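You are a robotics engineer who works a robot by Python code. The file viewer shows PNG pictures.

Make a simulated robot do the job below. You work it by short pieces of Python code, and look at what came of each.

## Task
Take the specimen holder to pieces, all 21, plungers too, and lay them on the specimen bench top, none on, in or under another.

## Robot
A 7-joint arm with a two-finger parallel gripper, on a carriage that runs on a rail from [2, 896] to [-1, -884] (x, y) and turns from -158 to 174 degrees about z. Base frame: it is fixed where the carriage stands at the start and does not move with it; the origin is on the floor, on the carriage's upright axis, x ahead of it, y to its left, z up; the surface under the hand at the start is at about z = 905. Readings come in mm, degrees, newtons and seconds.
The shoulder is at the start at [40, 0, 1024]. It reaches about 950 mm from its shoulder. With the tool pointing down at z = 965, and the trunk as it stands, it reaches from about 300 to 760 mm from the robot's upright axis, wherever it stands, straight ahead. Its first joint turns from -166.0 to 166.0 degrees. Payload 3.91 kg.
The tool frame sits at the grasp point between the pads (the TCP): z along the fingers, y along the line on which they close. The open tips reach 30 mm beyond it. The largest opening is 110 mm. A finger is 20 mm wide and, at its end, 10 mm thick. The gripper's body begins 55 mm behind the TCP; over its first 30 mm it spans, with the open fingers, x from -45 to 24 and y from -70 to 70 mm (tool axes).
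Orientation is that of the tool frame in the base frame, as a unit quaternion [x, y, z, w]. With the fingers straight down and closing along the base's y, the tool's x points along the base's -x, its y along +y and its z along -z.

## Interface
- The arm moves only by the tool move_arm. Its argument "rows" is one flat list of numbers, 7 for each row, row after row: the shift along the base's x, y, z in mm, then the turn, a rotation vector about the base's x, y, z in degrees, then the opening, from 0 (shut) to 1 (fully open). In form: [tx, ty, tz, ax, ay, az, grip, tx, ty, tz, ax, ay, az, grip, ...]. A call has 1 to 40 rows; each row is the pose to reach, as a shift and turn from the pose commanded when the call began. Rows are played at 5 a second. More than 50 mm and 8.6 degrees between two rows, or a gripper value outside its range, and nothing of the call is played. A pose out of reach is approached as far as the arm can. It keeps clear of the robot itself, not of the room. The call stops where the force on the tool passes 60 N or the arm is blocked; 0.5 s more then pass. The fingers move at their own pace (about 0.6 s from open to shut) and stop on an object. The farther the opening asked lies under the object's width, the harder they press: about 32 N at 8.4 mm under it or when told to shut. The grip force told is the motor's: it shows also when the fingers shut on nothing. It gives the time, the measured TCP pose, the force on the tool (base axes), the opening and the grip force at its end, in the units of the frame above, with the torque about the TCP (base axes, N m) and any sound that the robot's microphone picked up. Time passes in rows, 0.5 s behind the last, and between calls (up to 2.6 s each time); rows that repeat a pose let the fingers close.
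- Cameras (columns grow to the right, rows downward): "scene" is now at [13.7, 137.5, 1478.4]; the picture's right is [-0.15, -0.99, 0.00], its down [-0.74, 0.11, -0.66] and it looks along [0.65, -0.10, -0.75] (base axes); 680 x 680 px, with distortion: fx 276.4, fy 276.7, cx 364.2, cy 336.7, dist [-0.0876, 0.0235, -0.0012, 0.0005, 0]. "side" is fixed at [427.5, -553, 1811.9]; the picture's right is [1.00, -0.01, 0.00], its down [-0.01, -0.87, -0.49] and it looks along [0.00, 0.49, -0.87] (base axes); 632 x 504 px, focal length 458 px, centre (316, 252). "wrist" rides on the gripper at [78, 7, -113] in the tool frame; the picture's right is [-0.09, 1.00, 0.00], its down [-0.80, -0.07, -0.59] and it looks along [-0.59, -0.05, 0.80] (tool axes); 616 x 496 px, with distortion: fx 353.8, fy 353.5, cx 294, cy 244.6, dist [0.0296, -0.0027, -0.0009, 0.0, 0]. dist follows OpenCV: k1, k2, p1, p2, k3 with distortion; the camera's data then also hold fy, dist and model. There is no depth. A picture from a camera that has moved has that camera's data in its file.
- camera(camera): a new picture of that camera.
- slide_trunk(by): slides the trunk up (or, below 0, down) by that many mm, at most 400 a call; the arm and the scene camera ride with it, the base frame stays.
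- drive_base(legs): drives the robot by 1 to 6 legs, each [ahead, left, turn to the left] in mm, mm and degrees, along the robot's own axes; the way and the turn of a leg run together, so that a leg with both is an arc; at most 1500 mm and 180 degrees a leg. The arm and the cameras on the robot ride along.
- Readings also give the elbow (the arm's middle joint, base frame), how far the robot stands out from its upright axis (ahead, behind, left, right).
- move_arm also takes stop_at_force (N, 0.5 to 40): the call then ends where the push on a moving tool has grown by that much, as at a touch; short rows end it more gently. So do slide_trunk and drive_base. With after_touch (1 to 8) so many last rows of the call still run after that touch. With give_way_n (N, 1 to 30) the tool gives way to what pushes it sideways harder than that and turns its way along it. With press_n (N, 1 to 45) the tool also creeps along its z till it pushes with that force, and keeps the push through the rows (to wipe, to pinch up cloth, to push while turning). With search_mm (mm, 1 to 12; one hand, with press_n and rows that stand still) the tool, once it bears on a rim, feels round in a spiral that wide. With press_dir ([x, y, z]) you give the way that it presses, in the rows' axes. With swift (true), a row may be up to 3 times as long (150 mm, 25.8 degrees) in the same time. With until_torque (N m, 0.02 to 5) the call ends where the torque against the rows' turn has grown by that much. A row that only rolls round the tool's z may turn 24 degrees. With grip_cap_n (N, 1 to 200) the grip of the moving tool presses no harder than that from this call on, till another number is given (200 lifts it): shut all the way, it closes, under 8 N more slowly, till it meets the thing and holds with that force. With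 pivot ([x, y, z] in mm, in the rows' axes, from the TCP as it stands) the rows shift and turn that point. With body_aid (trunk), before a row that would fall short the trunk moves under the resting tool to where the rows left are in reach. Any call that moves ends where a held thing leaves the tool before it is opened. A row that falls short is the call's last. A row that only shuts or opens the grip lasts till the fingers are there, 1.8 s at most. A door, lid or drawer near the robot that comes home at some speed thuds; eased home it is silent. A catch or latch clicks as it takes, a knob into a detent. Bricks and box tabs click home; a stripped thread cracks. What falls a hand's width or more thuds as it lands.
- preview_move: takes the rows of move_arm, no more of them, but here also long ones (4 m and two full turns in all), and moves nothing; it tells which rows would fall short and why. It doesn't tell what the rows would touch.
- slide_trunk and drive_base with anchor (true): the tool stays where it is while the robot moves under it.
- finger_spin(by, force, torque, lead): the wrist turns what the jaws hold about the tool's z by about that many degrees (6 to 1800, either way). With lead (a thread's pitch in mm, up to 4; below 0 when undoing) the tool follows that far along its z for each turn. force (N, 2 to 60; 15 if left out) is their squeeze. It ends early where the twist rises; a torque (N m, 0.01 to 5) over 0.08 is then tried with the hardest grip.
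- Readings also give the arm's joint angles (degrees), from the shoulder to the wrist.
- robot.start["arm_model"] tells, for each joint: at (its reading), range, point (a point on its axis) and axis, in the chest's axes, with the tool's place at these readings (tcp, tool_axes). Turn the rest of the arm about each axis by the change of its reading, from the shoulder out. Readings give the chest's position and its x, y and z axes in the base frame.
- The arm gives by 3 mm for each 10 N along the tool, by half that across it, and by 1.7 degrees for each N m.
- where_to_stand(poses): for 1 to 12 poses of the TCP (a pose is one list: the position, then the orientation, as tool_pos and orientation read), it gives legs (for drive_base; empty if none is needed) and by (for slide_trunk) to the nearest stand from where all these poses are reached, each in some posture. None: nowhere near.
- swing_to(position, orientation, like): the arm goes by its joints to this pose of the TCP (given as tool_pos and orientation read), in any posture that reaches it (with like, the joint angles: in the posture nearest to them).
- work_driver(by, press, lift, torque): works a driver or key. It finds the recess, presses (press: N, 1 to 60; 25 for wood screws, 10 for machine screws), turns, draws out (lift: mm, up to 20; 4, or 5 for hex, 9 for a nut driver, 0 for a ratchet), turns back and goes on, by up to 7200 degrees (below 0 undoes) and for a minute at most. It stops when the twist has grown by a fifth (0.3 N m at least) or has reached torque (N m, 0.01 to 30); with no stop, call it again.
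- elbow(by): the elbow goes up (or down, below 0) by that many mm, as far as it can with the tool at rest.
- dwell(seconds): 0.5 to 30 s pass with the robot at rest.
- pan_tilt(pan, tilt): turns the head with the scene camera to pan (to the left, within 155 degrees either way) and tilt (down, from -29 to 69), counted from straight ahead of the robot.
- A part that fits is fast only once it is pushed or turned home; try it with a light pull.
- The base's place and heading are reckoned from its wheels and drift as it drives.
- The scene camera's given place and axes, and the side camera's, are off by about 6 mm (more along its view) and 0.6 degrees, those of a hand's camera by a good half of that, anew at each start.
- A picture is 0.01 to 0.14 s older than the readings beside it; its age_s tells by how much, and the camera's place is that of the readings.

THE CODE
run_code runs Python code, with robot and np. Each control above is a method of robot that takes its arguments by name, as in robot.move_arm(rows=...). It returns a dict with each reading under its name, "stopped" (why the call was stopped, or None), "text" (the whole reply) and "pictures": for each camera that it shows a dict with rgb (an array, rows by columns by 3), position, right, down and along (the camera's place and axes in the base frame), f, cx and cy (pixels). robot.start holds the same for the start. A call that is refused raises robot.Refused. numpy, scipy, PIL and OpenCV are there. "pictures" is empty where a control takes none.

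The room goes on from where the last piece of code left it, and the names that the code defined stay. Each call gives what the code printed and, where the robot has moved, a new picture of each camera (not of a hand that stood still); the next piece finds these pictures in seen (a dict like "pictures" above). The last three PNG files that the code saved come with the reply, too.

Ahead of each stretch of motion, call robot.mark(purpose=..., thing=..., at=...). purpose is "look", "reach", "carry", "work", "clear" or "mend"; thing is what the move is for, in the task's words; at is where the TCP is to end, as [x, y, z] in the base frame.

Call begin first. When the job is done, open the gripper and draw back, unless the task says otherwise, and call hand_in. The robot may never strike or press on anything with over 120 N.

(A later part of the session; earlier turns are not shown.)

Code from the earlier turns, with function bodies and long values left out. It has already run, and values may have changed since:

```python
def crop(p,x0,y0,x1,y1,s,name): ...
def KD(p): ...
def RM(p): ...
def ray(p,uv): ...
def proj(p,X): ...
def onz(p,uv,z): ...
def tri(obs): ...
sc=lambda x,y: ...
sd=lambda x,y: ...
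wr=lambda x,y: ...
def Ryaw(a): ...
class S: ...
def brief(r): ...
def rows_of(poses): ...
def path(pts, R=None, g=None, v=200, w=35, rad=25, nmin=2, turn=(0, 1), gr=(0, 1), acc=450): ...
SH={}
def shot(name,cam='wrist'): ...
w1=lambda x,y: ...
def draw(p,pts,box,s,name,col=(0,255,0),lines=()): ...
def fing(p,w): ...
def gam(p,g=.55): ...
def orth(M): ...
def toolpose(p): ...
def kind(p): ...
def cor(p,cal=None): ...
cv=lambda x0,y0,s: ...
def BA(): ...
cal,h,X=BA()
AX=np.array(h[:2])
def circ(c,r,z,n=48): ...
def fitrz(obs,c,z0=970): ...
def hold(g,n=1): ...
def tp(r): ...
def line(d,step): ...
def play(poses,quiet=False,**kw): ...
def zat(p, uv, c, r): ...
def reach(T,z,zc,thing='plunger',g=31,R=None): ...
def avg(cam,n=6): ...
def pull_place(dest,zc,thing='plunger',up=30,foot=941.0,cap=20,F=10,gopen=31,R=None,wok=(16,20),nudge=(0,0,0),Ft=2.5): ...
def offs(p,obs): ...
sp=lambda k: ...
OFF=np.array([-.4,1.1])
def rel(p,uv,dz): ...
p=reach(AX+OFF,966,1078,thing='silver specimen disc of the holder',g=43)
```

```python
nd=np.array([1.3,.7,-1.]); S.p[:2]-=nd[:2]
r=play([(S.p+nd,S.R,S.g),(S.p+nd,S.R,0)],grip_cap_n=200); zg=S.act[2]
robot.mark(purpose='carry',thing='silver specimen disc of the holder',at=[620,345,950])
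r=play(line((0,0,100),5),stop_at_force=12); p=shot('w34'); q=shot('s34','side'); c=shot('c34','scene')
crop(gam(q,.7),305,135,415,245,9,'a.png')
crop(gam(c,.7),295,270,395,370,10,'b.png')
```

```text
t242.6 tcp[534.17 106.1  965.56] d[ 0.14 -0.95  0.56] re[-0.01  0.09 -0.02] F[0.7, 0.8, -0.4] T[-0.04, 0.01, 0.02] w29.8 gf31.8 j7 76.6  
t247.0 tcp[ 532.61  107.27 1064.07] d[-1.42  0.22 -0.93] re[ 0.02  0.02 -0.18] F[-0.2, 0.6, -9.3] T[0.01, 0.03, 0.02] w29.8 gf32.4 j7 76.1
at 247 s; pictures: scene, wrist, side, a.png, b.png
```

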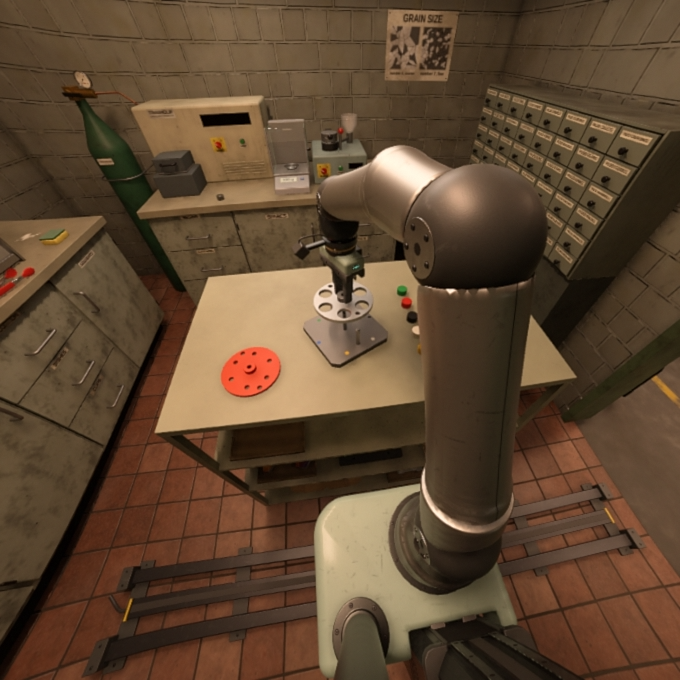

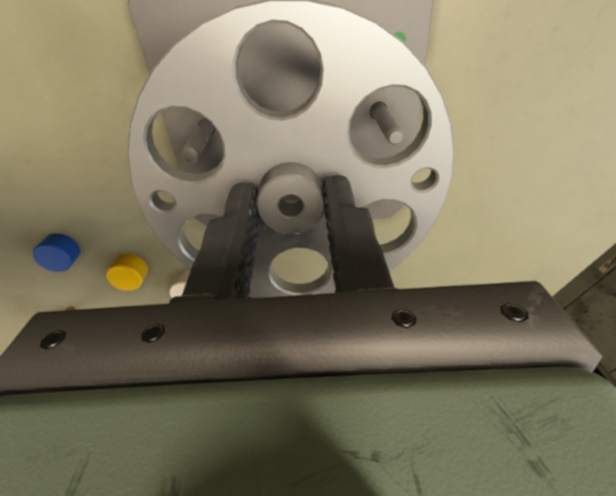

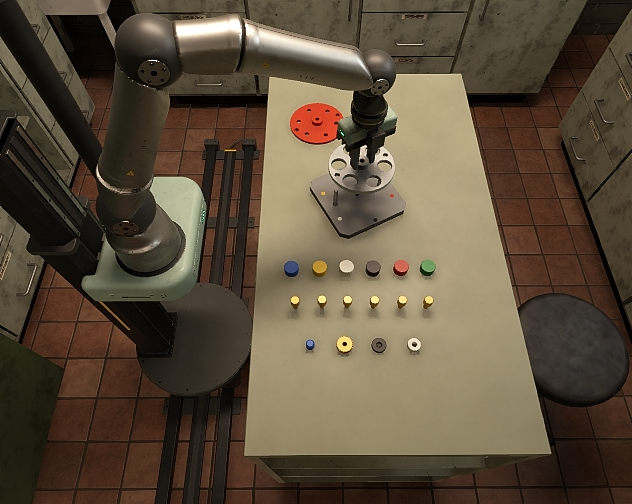

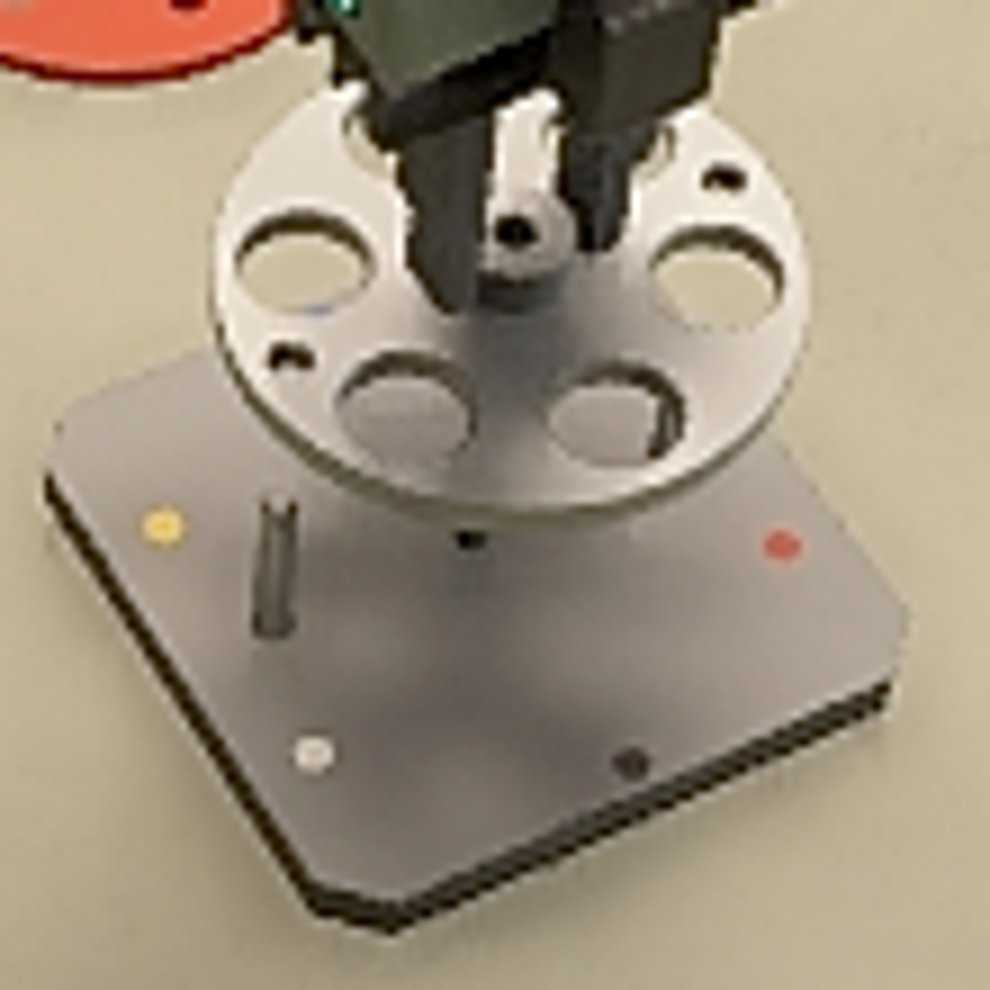

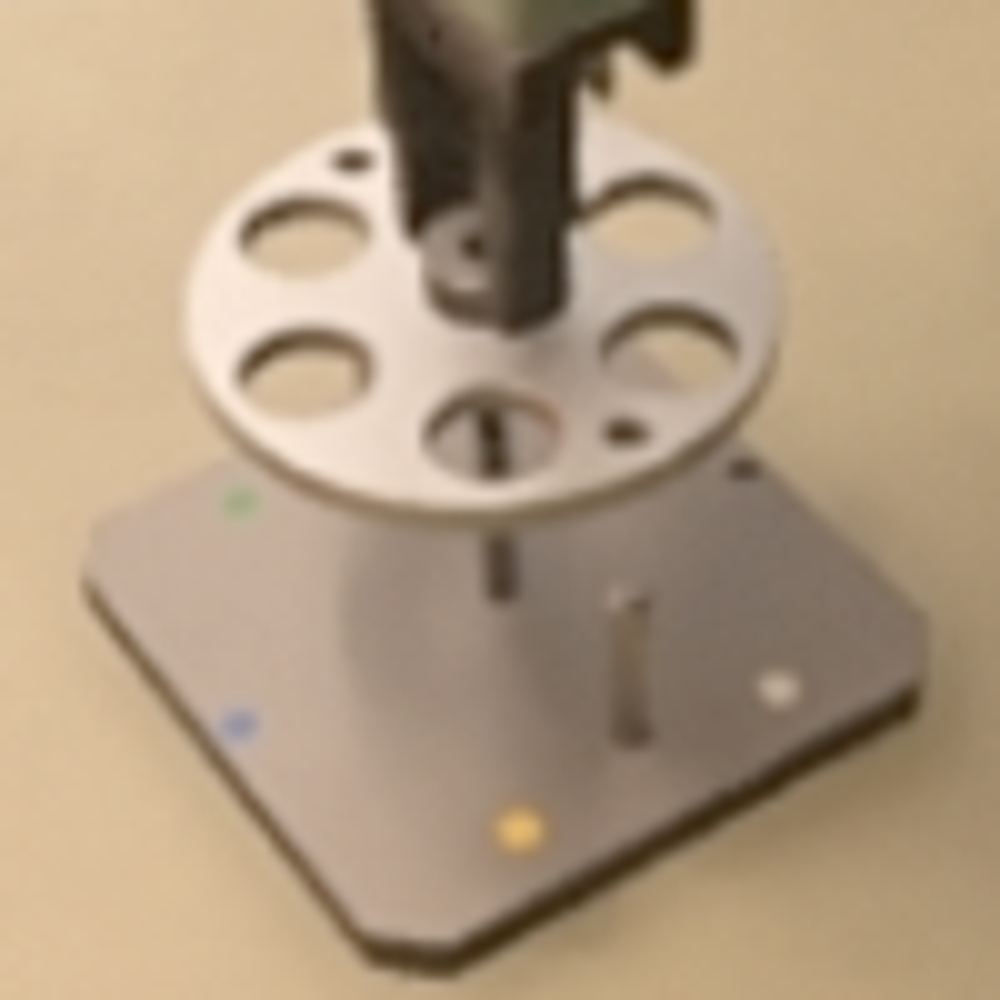

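```python
ps=path([(S.p[0],S.p[1],1088),(618,345,1050),(618,345,958)],v=170,acc=300,rad=[16,55])
pv=robot.preview_move(rows=rows_of(ps+[(np.array([618,345,940.]),S.R,0)])); print(pv['text'])
```

```text
every row is in reach
at 247 s; pictures: scene, wrist, side
```

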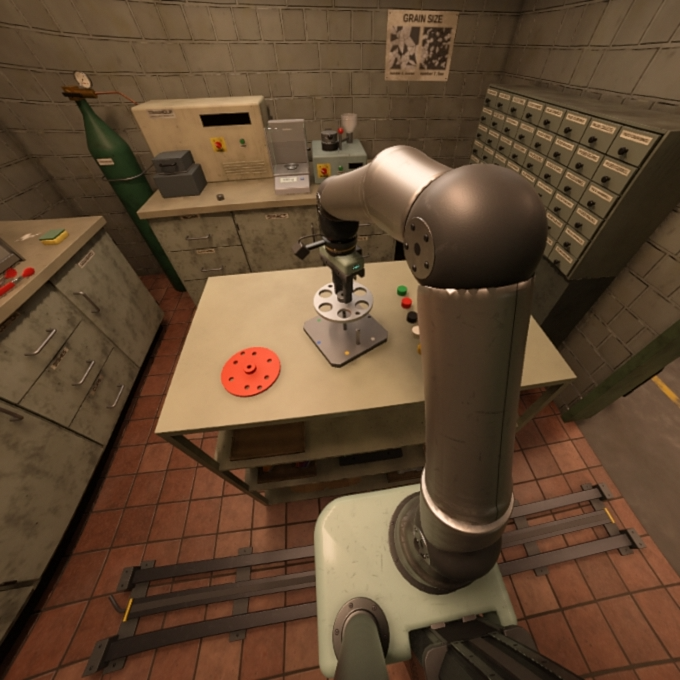

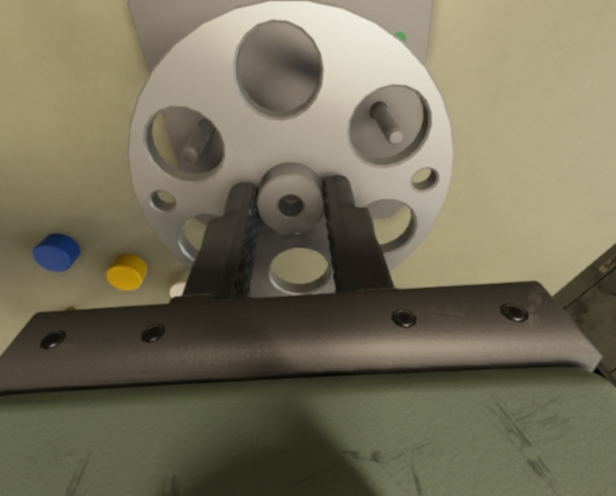

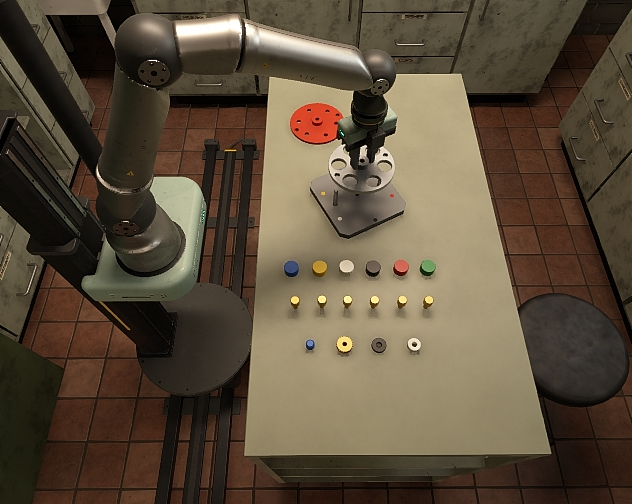

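```python
r=play(ps); assert not r['stopped']
r=play(line((0,0,-18),2),stop_at_force=9); shot('w35'); assert r['stopped']
robot.mark(purpose='clear',thing='silver specimen disc of the holder',at=[float(v) for v in S.p])
r=play(hold(43)); q=avg('side'); c=avg('scene'); SH['s36']=q; SH['c36']=c
crop(gam(q,.8),305,150,415,245,9,'a.png')
crop(gam(c,.8),295,280,395,370,10,'b.png')
```

```text
t250.3 tcp[619.96 344.68 957.81] d[ 1.96 -0.32 -0.19] re[-0.04  0.09 -0.12] F[0.2, -0.4, -9.1] T[0.0, 0.01, 0.02] w29.8 gf31.9 j7 96.4  
t252.3 tcp[618.3  344.54 949.98] d[ 0.3  -0.46  0.  ] re[ 0.07  0.06 -0.05] F[0.3, -0.5, -8.1] T[0.06, -0.08, -0.02] w29.8 gf32.1 j7 96.4 stopped in row 7: the force on the tool changed by as much as was asked; the commanded pose now lies on the row's line, as far along as the tool got 
t252.8 tcp[617.99 343.85 950.57] d[-0.01 -1.15  0.59] re[ 0.11 -0.02 -0.18] F[-0.1, -0.3, 0.3] T[0.01, -0.03, -0.01] w43.5 gf0.1 j7 96.4
at 253 s; pictures: scene, wrist, side, a.png, b.png
```

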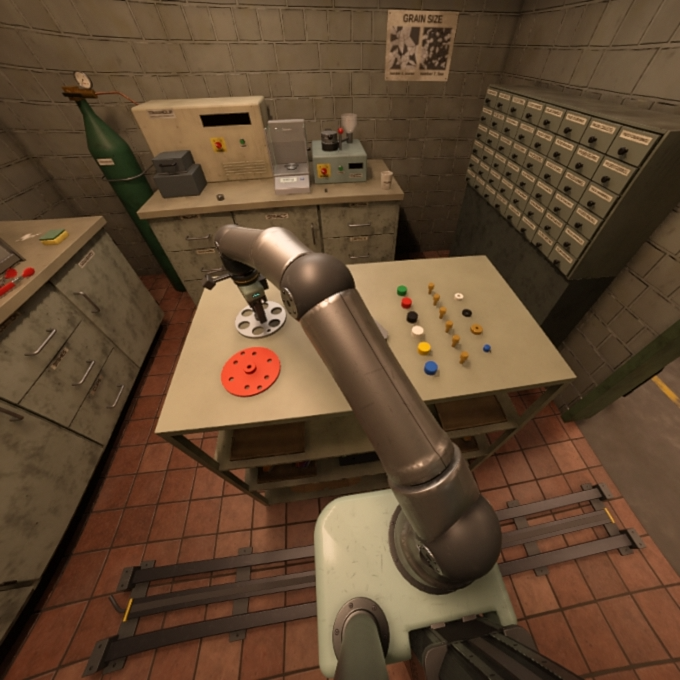

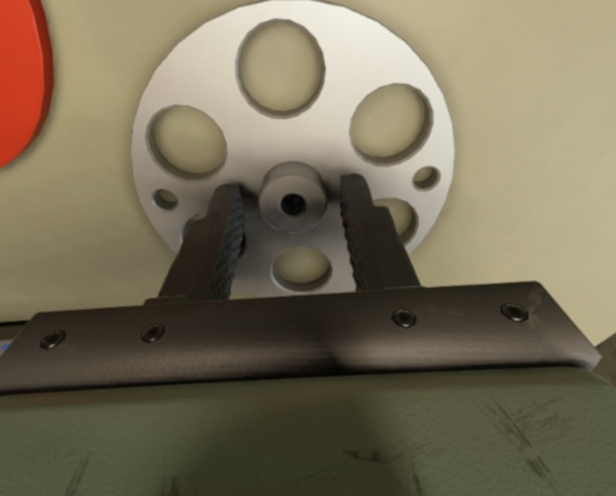

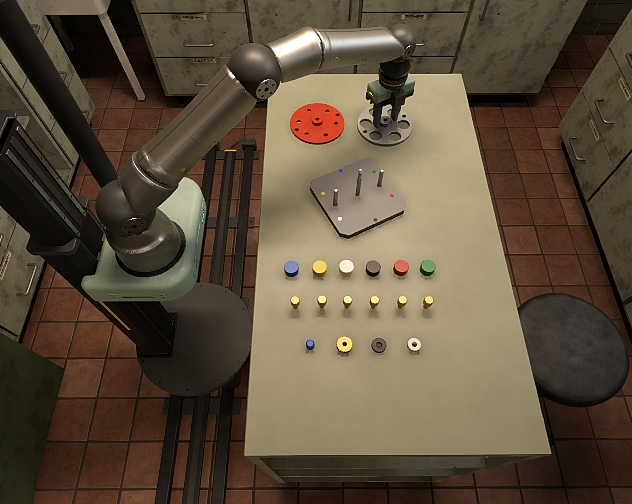

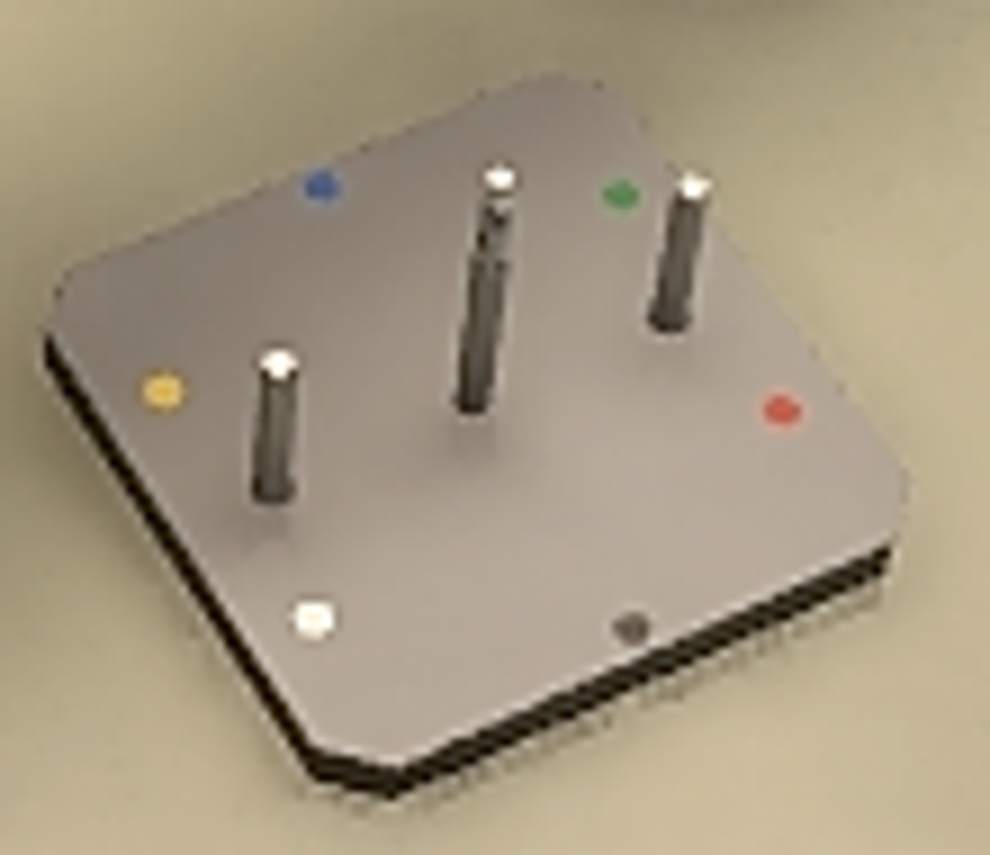

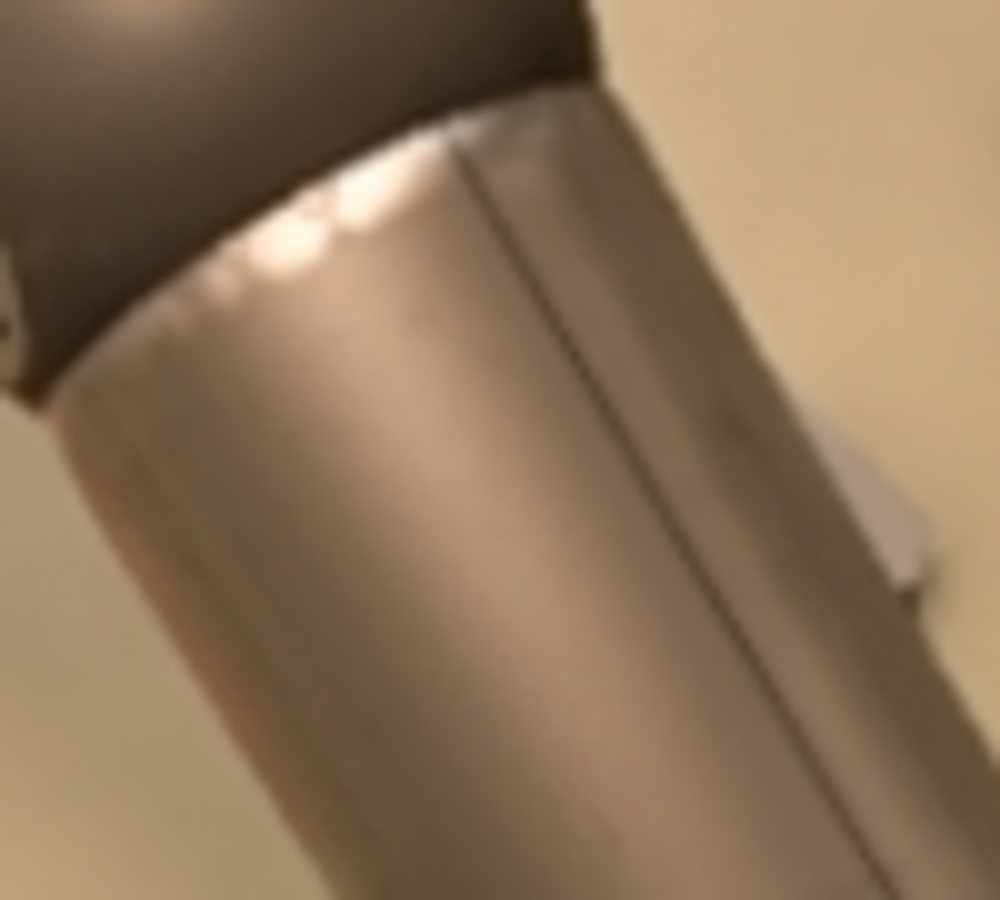

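```python
PF=AX+61.2*np.array([np.cos(np.radians(27.1)),np.sin(np.radians(27.1))]); PN=2*AX-PF; print(PF,PN)
p=reach(PF+OFF,985,1045,thing='guide pin of the specimen holder',g=26); SH['w37']=p
crop(gam(p,.7),200,80,400,280,5,'a.png')
```

```text
[588.91 133.83] [479.95  78.07]
t255.3 tcp[587.25 132.18 987.48] d[-1.26 -2.75  2.48] re[ 0.27  0.16 -0.16] F[0.1, -0.2, -0.8] T[0.02, 0.03, -0.01] w25.0 gf0.0 j7 78.0
at 255 s; pictures: scene, wrist, side, a.png
```

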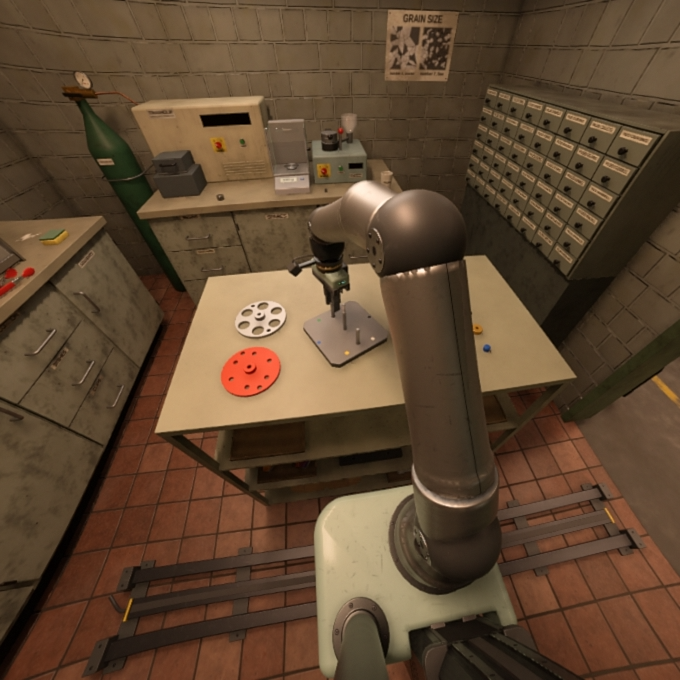

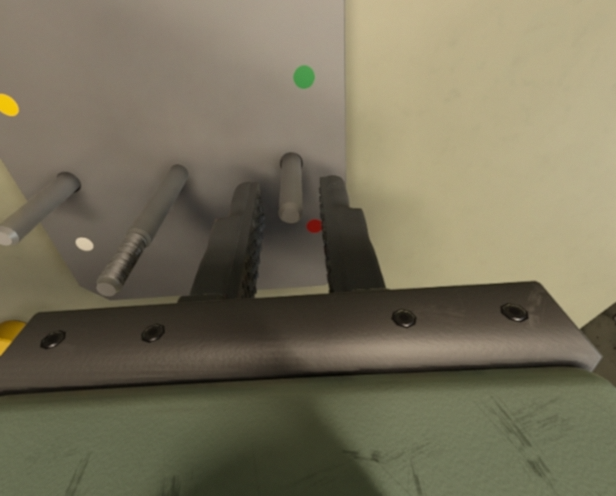

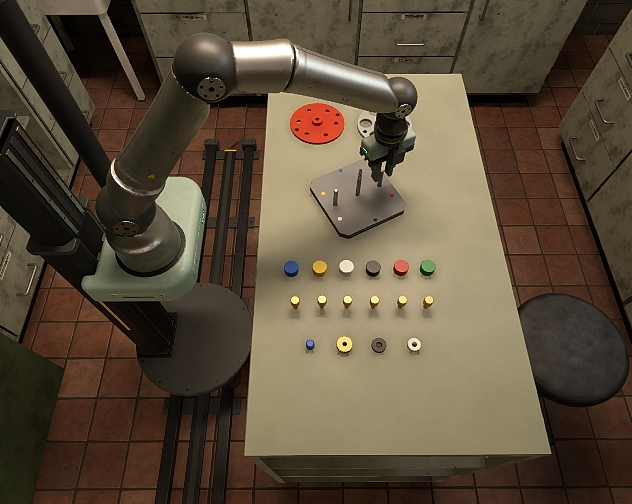

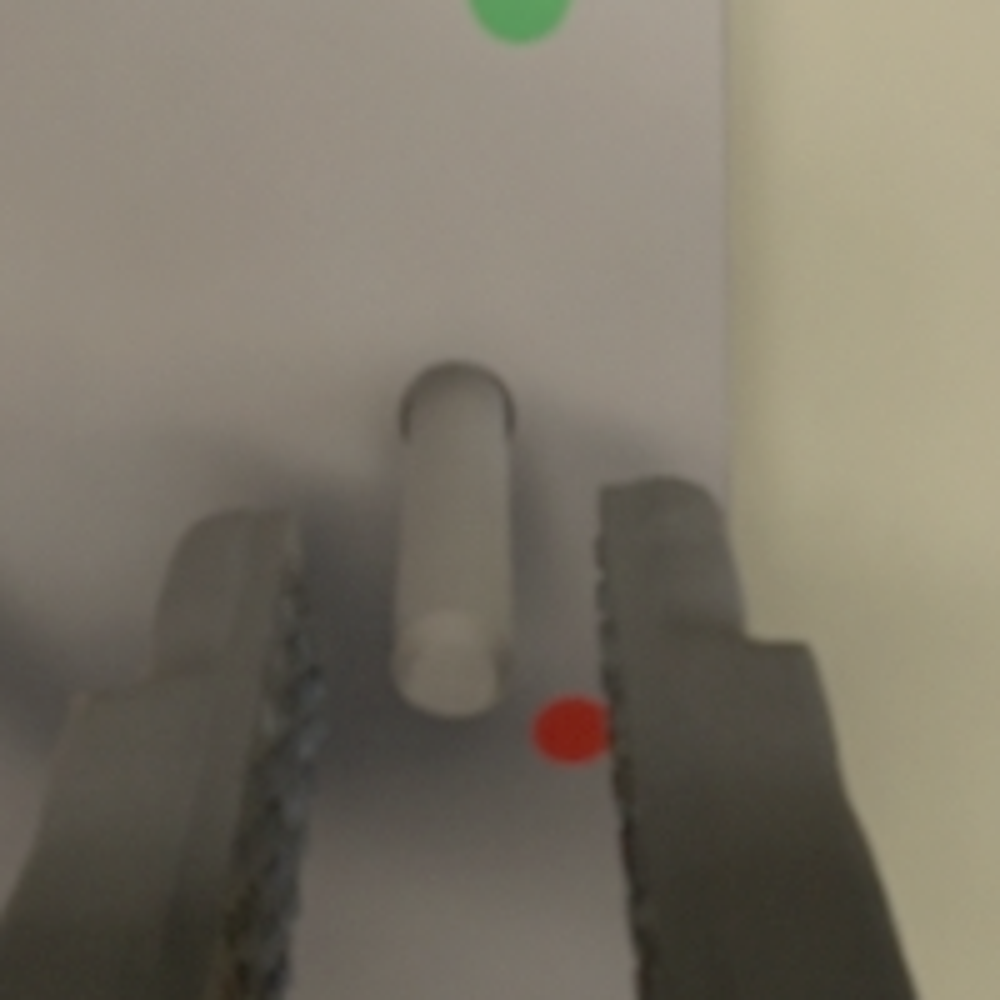

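```python
S.p[2]+=.7*(S.act[2]-S.p[2])
r=play(hold(0),grip_cap_n=28); zg=S.act[2]; shot('w38')
robot.mark(purpose='work',thing='guide pin of the specimen holder',at=[588.5,135,1017])
r=play(line((0,0,30),5),stop_at_force=16); p=shot('w39'); q=avg('side'); c=avg('scene'); SH['s39']=q; SH['c39']=c
c_,Rt=toolpose(p); L=[np.array([c_+[dx,dy,-14],c_+[dx,dy,-80]]) for dx,dy in[(-5,0),(5,0)]]; L2=[np.array([c_+[dx,dy,-14],c_+[dx,dy,-80]]) for dx,dy in[(0,-5),(0,5)]]
crop(gam(p,.7),200,80,400,280,5,'a.png')
draw(gam(cor(q),.8),[],(355,145,405,195),18,'b.png',lines=L); draw(gam(cor(c),.8),[],(308,275,358,325),18,'c.png',lines=L2)
```

```text
t256.0 tcp[587.29 132.17 987.29] d[-1.22 -2.76  0.56] re[ 0.27  0.14 -0.16] F[-0.1, 0.3, 0.2] T[0.0, -0.02, -0.01] w8.7 gf21.7 j7 78.0  
t257.7 tcp[ 588.49  132.95 1014.18] d[-0.01 -1.98 -2.55] re[ 0.37 -0.08 -0.19] F[-0.5, 0.1, -1.0] T[0.02, 0.02, -0.02] w8.7 gf23.1 j7 77.9
at 258 s; pictures: scene, wrist, side, a.png, b.png, c.png
```

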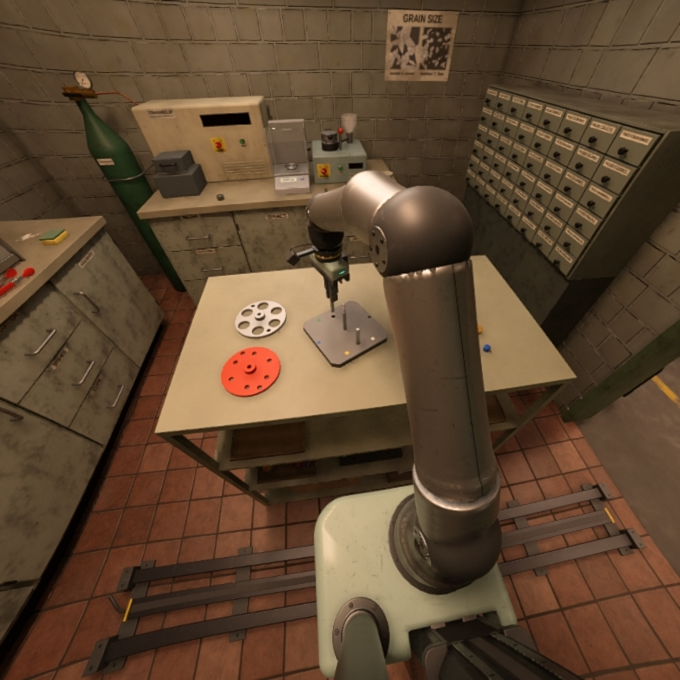

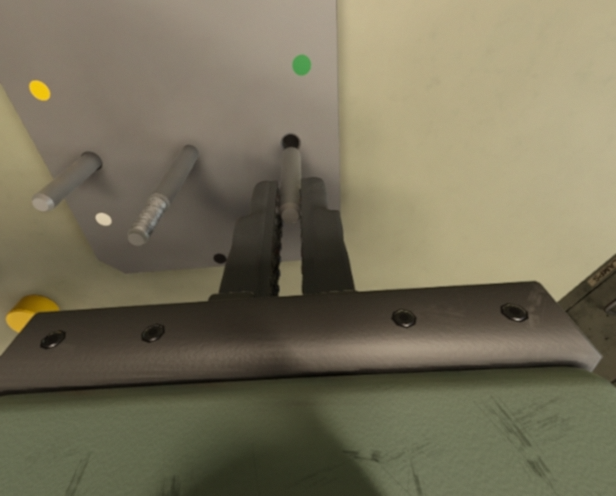

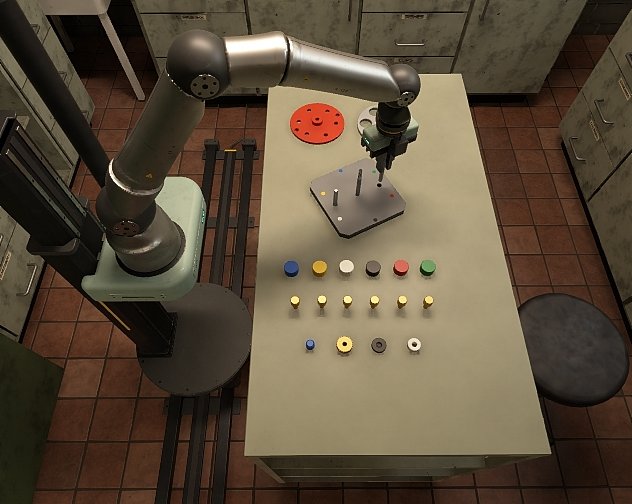

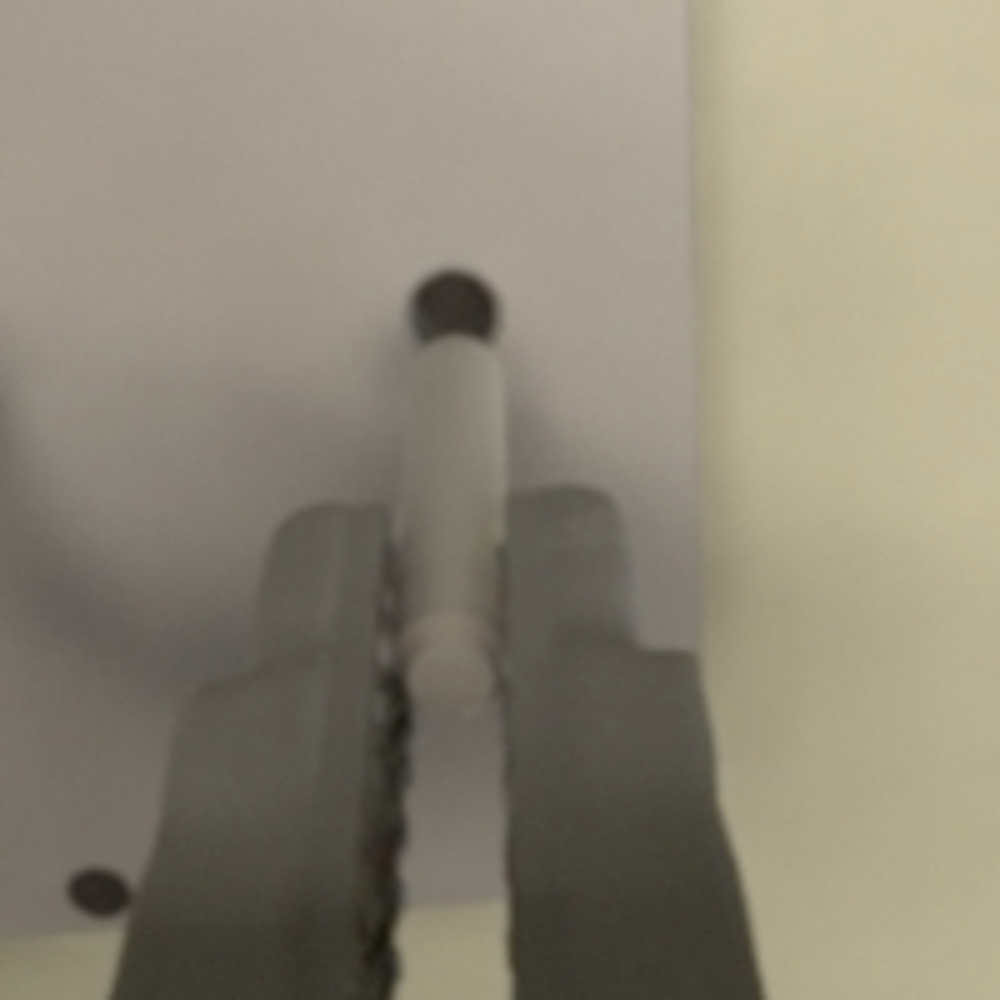

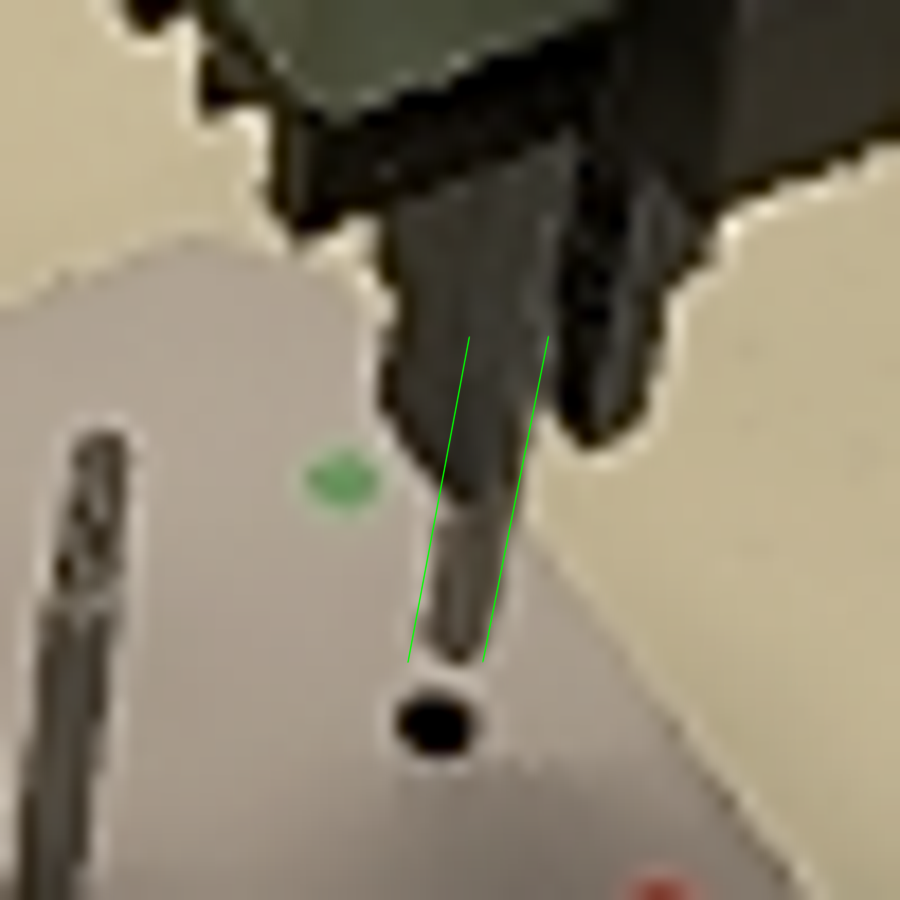

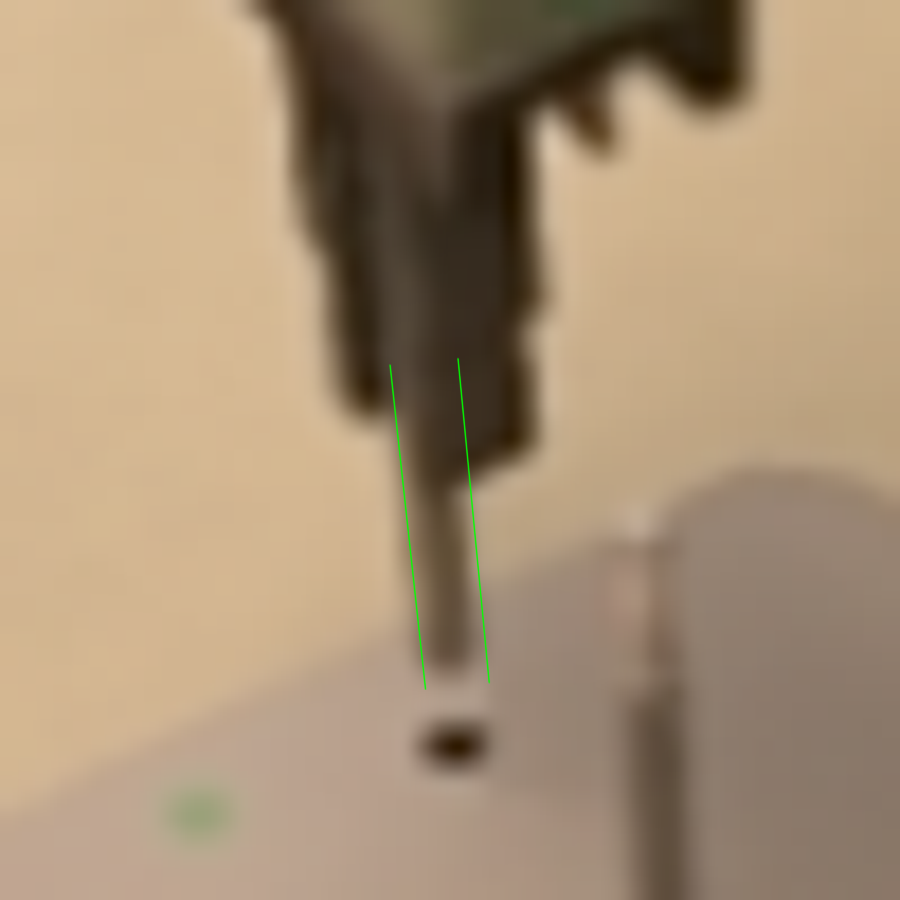

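```python
robot.mark(purpose='carry',thing='guide pin of the specimen holder',at=[695,190,982])
r=play(path([(S.p[0],S.p[1],1028),(695,190,1028),(695,190,991)],v=170,rad=[11,28])); assert not r['stopped']
r=play(line((0,0,-16),1.6),stop_at_force=2.5); p=shot('w40'); assert r['stopped']
crop(gam(p,.7),200,80,400,280,4,'a.png')
robot.mark(purpose='clear',thing='guide pin of the specimen holder',at=[float(v) for v in S.p])
r=play(hold(25)); p=shot('w41'); crop(gam(p,.7),200,80,400,280,4,'b.png')
```

```text
t259.7 tcp[693.27 189.26 989.74] d[-1.73 -0.74 -1.26] re[0.31 0.12 0.02] F[0.2, 0.0, -1.0] T[0.02, 0.03, 0.03] w8.7 gf23.8 j7 80.0  
t261.7 tcp[695.86 187.98 982.34] d[ 0.86 -2.02  0.  ] re[ 0.31  0.14 -0.11] F[0.0, 0.1, 0.1] T[0.05, -0.04, 0.0] w8.7 gf23.4 j7 80.0 stopped in row 7: the force on the tool changed by as much as was asked; the commanded pose now lies on the row's line, as far along as the tool got 
t262.2 tcp[695.76 187.98 982.24] d[ 0.76 -2.02 -0.1 ] re[ 0.31  0.14 -0.11] F[-0.7, 1.1, 0.2] T[0.02, 0.01, 0.02] w24.6 gf0.0 j7 80.0
at 262 s; pictures: scene, wrist, side, a.png, b.png
```

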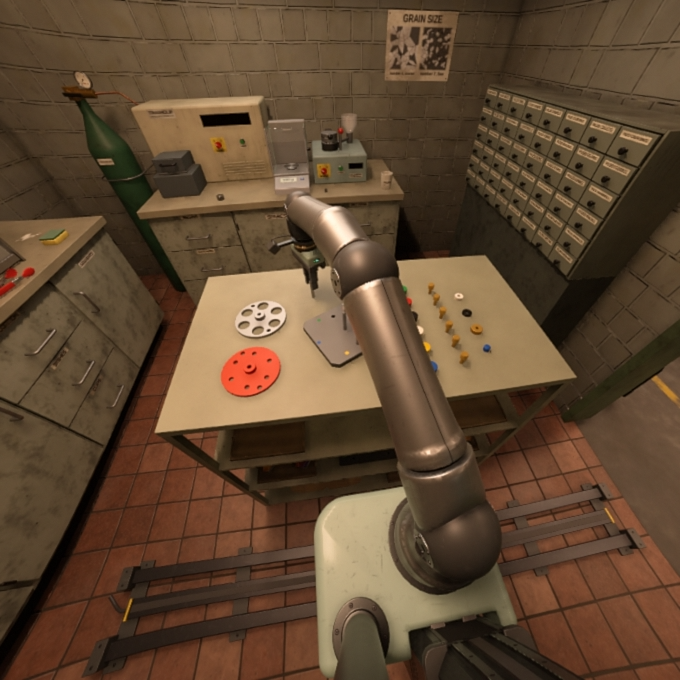

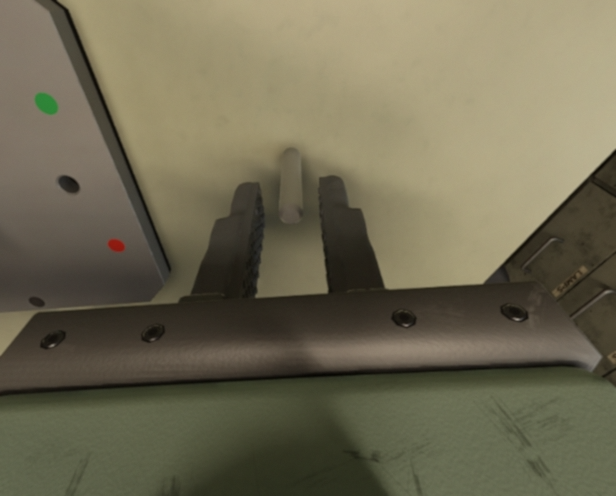

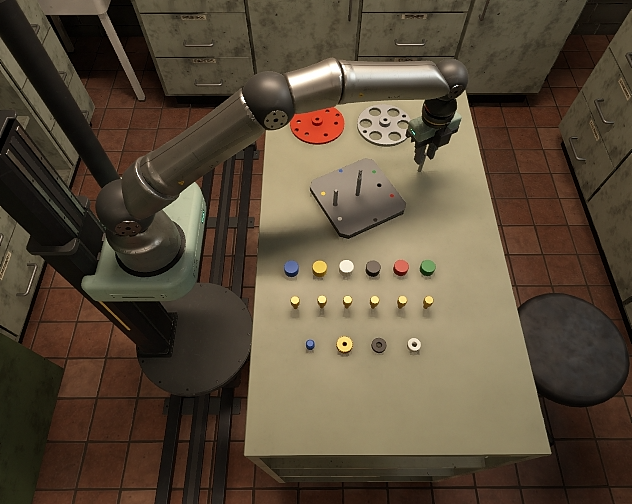

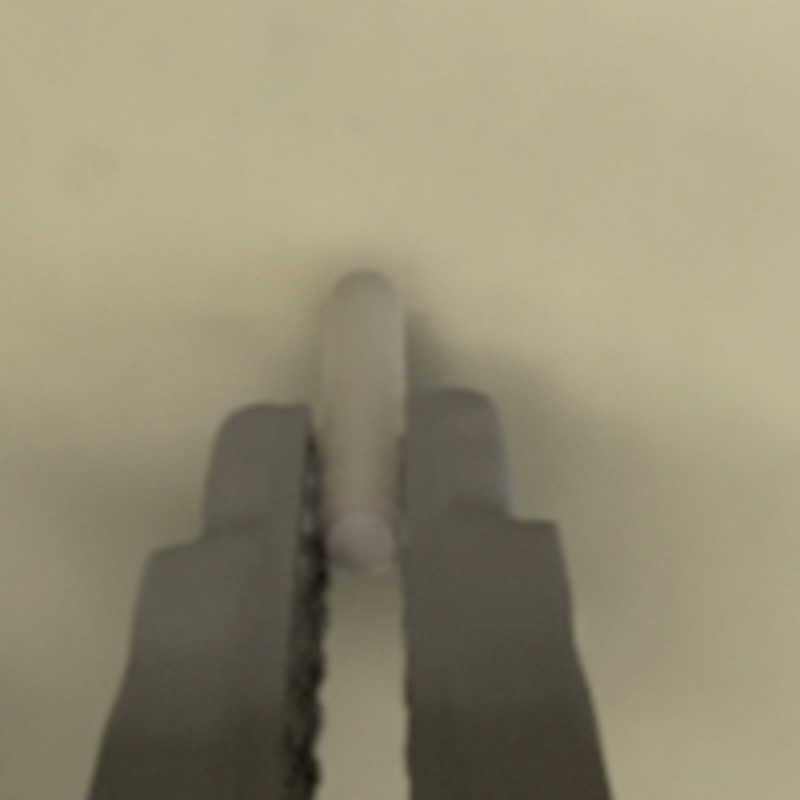

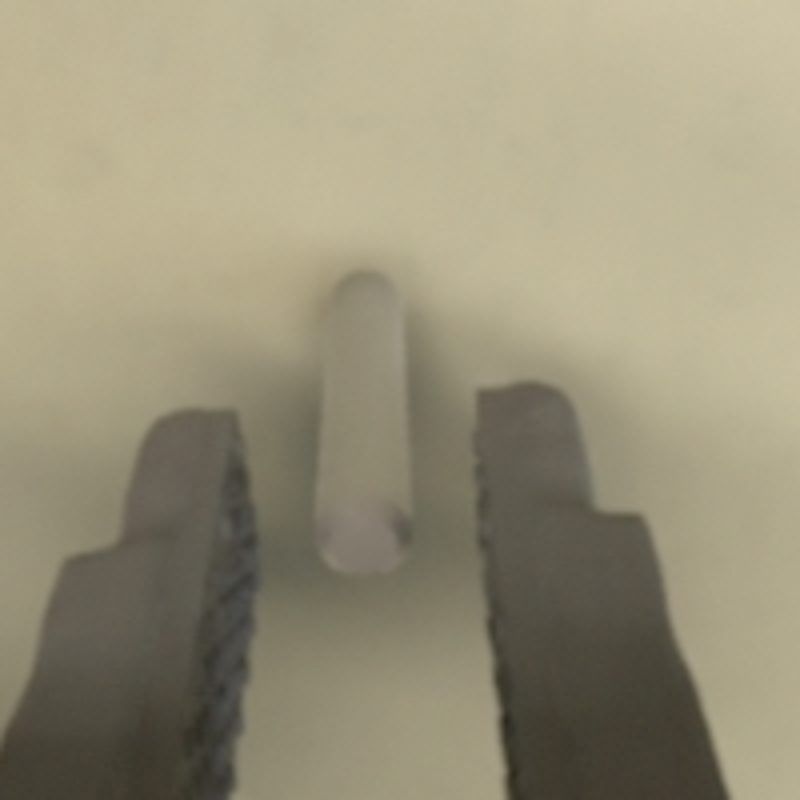

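```python
T=PN+OFF
robot.mark(purpose='reach',thing='guide pin of the specimen holder',at=[float(T[0]),float(T[1]),986])
r=play(path([(S.p[0],S.p[1],1062),(T[0],T[1],1068),(T[0],T[1],986)],v=220,rad=[45,28])); p=shot('w42')
crop(gam(p,.7),200,80,400,280,4,'a.png')
```

```text
t265.1 tcp[478.29  78.27 986.42] d[-1.26 -0.9   0.42] re[ 0.24  0.16 -0.06] F[0.8, 0.1, 1.0] T[0.02, -0.01, -0.02] w24.6 gf0.0 j7 73.1
at 265 s; pictures: scene, wrist, side, a.png
```

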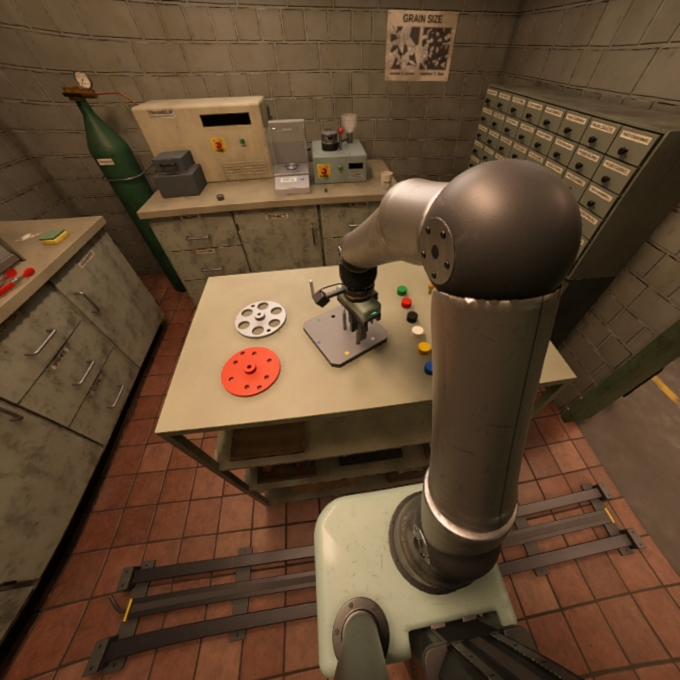

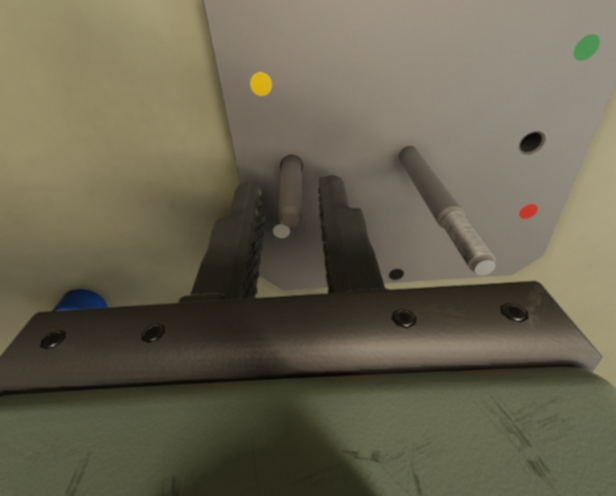

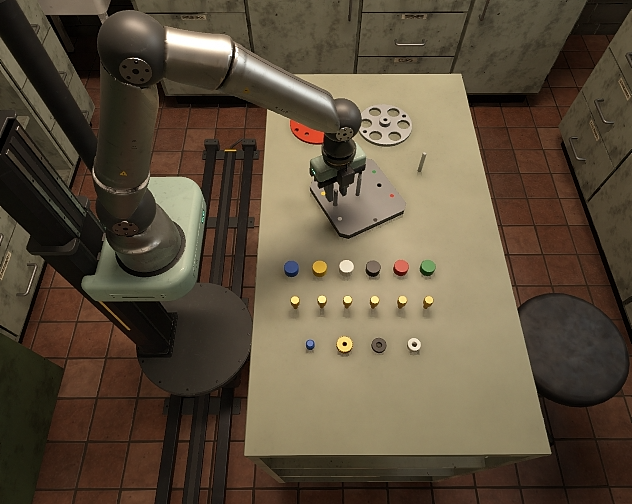

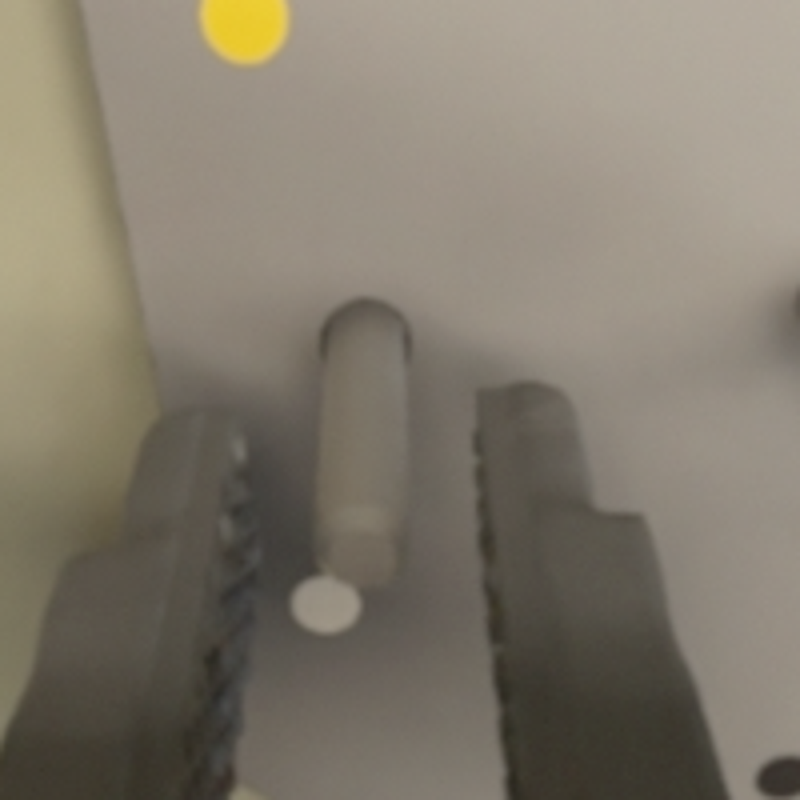

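```python
r=play(hold(0),grip_cap_n=25); zg=S.act[2]; assert 7<r['width']<11
robot.mark(purpose='carry',thing='guide pin of the specimen holder',at=[705,110,981])
r=play(line((0,0,20),5),stop_at_force=12); shot('w43'); assert not r['stopped']
r=play(path([(S.p[0],S.p[1],1030),(548,46,1034),(705,110,1030),(705,110,989)],v=190,rad=[16,35,28])); assert not r['stopped']
r=play(line((0,0,-16),1.6),stop_at_force=2.5); p=shot('w44'); assert r['stopped']
crop(gam(p,.7),200,80,400,280,4,'a.png')
robot.mark(purpose='clear',thing='guide pin of the specimen holder',at=[float(v) for v in S.p])
r=play(hold(25)); p=shot('w45'); crop(gam(p,.7),200,80,400,280,4,'b.png')
crop(gam(SH['w42'],.7),370,110,560,290,5,'c.png')
```

```text
t266.1 tcp[478.24  78.37 986.53] d[-1.3  -0.8   0.53] re[ 0.24  0.14 -0.04] F[-0.4, 0.3, 0.7] T[0.0, 0.03, -0.02] w8.8 gf22.5 j7 73.1  
t267.3 tcp[ 479.2    78.99 1006.97] d[-0.35 -0.18  0.97] re[ 0.33  0.04 -0.17] F[-1.0, 0.4, -0.7] T[0.0, 0.05, 0.0] w8.8 gf23.1 j7 73.1  
t269.8 tcp[705.63 108.81 986.61] d[ 0.63 -1.19 -2.39] re[ 0.21  0.25 -0.05] F[-0.8, 1.4, -0.7] T[0.01, -0.02, 0.01] w8.8 gf23.0 j7 72.0  
t271.6 tcp[704.17 108.4  981.67] d[-0.83 -1.6   0.  ] re[ 0.24  0.05 -0.  ] F[-0.2, 1.0, 0.3] T[0.01, -0.07, 0.0] w8.8 gf23.2 j7 72.0 stopped in row 7: the force on the tool changed by as much as was asked; the commanded pose now lies on the row's line, as far along as the tool got 
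t272.2 tcp[704.31 110.32 981.9 ] d[-0.69  0.32  0.23] re[ 0.31  0.   -0.05] F[-0.1, 0.2, 0.2] T[-0.01, 0.02, 0.01] w24.7 gf0.0 j7 72.0
at 272 s; pictures: scene, wrist, side, a.png, b.png, c.png
```

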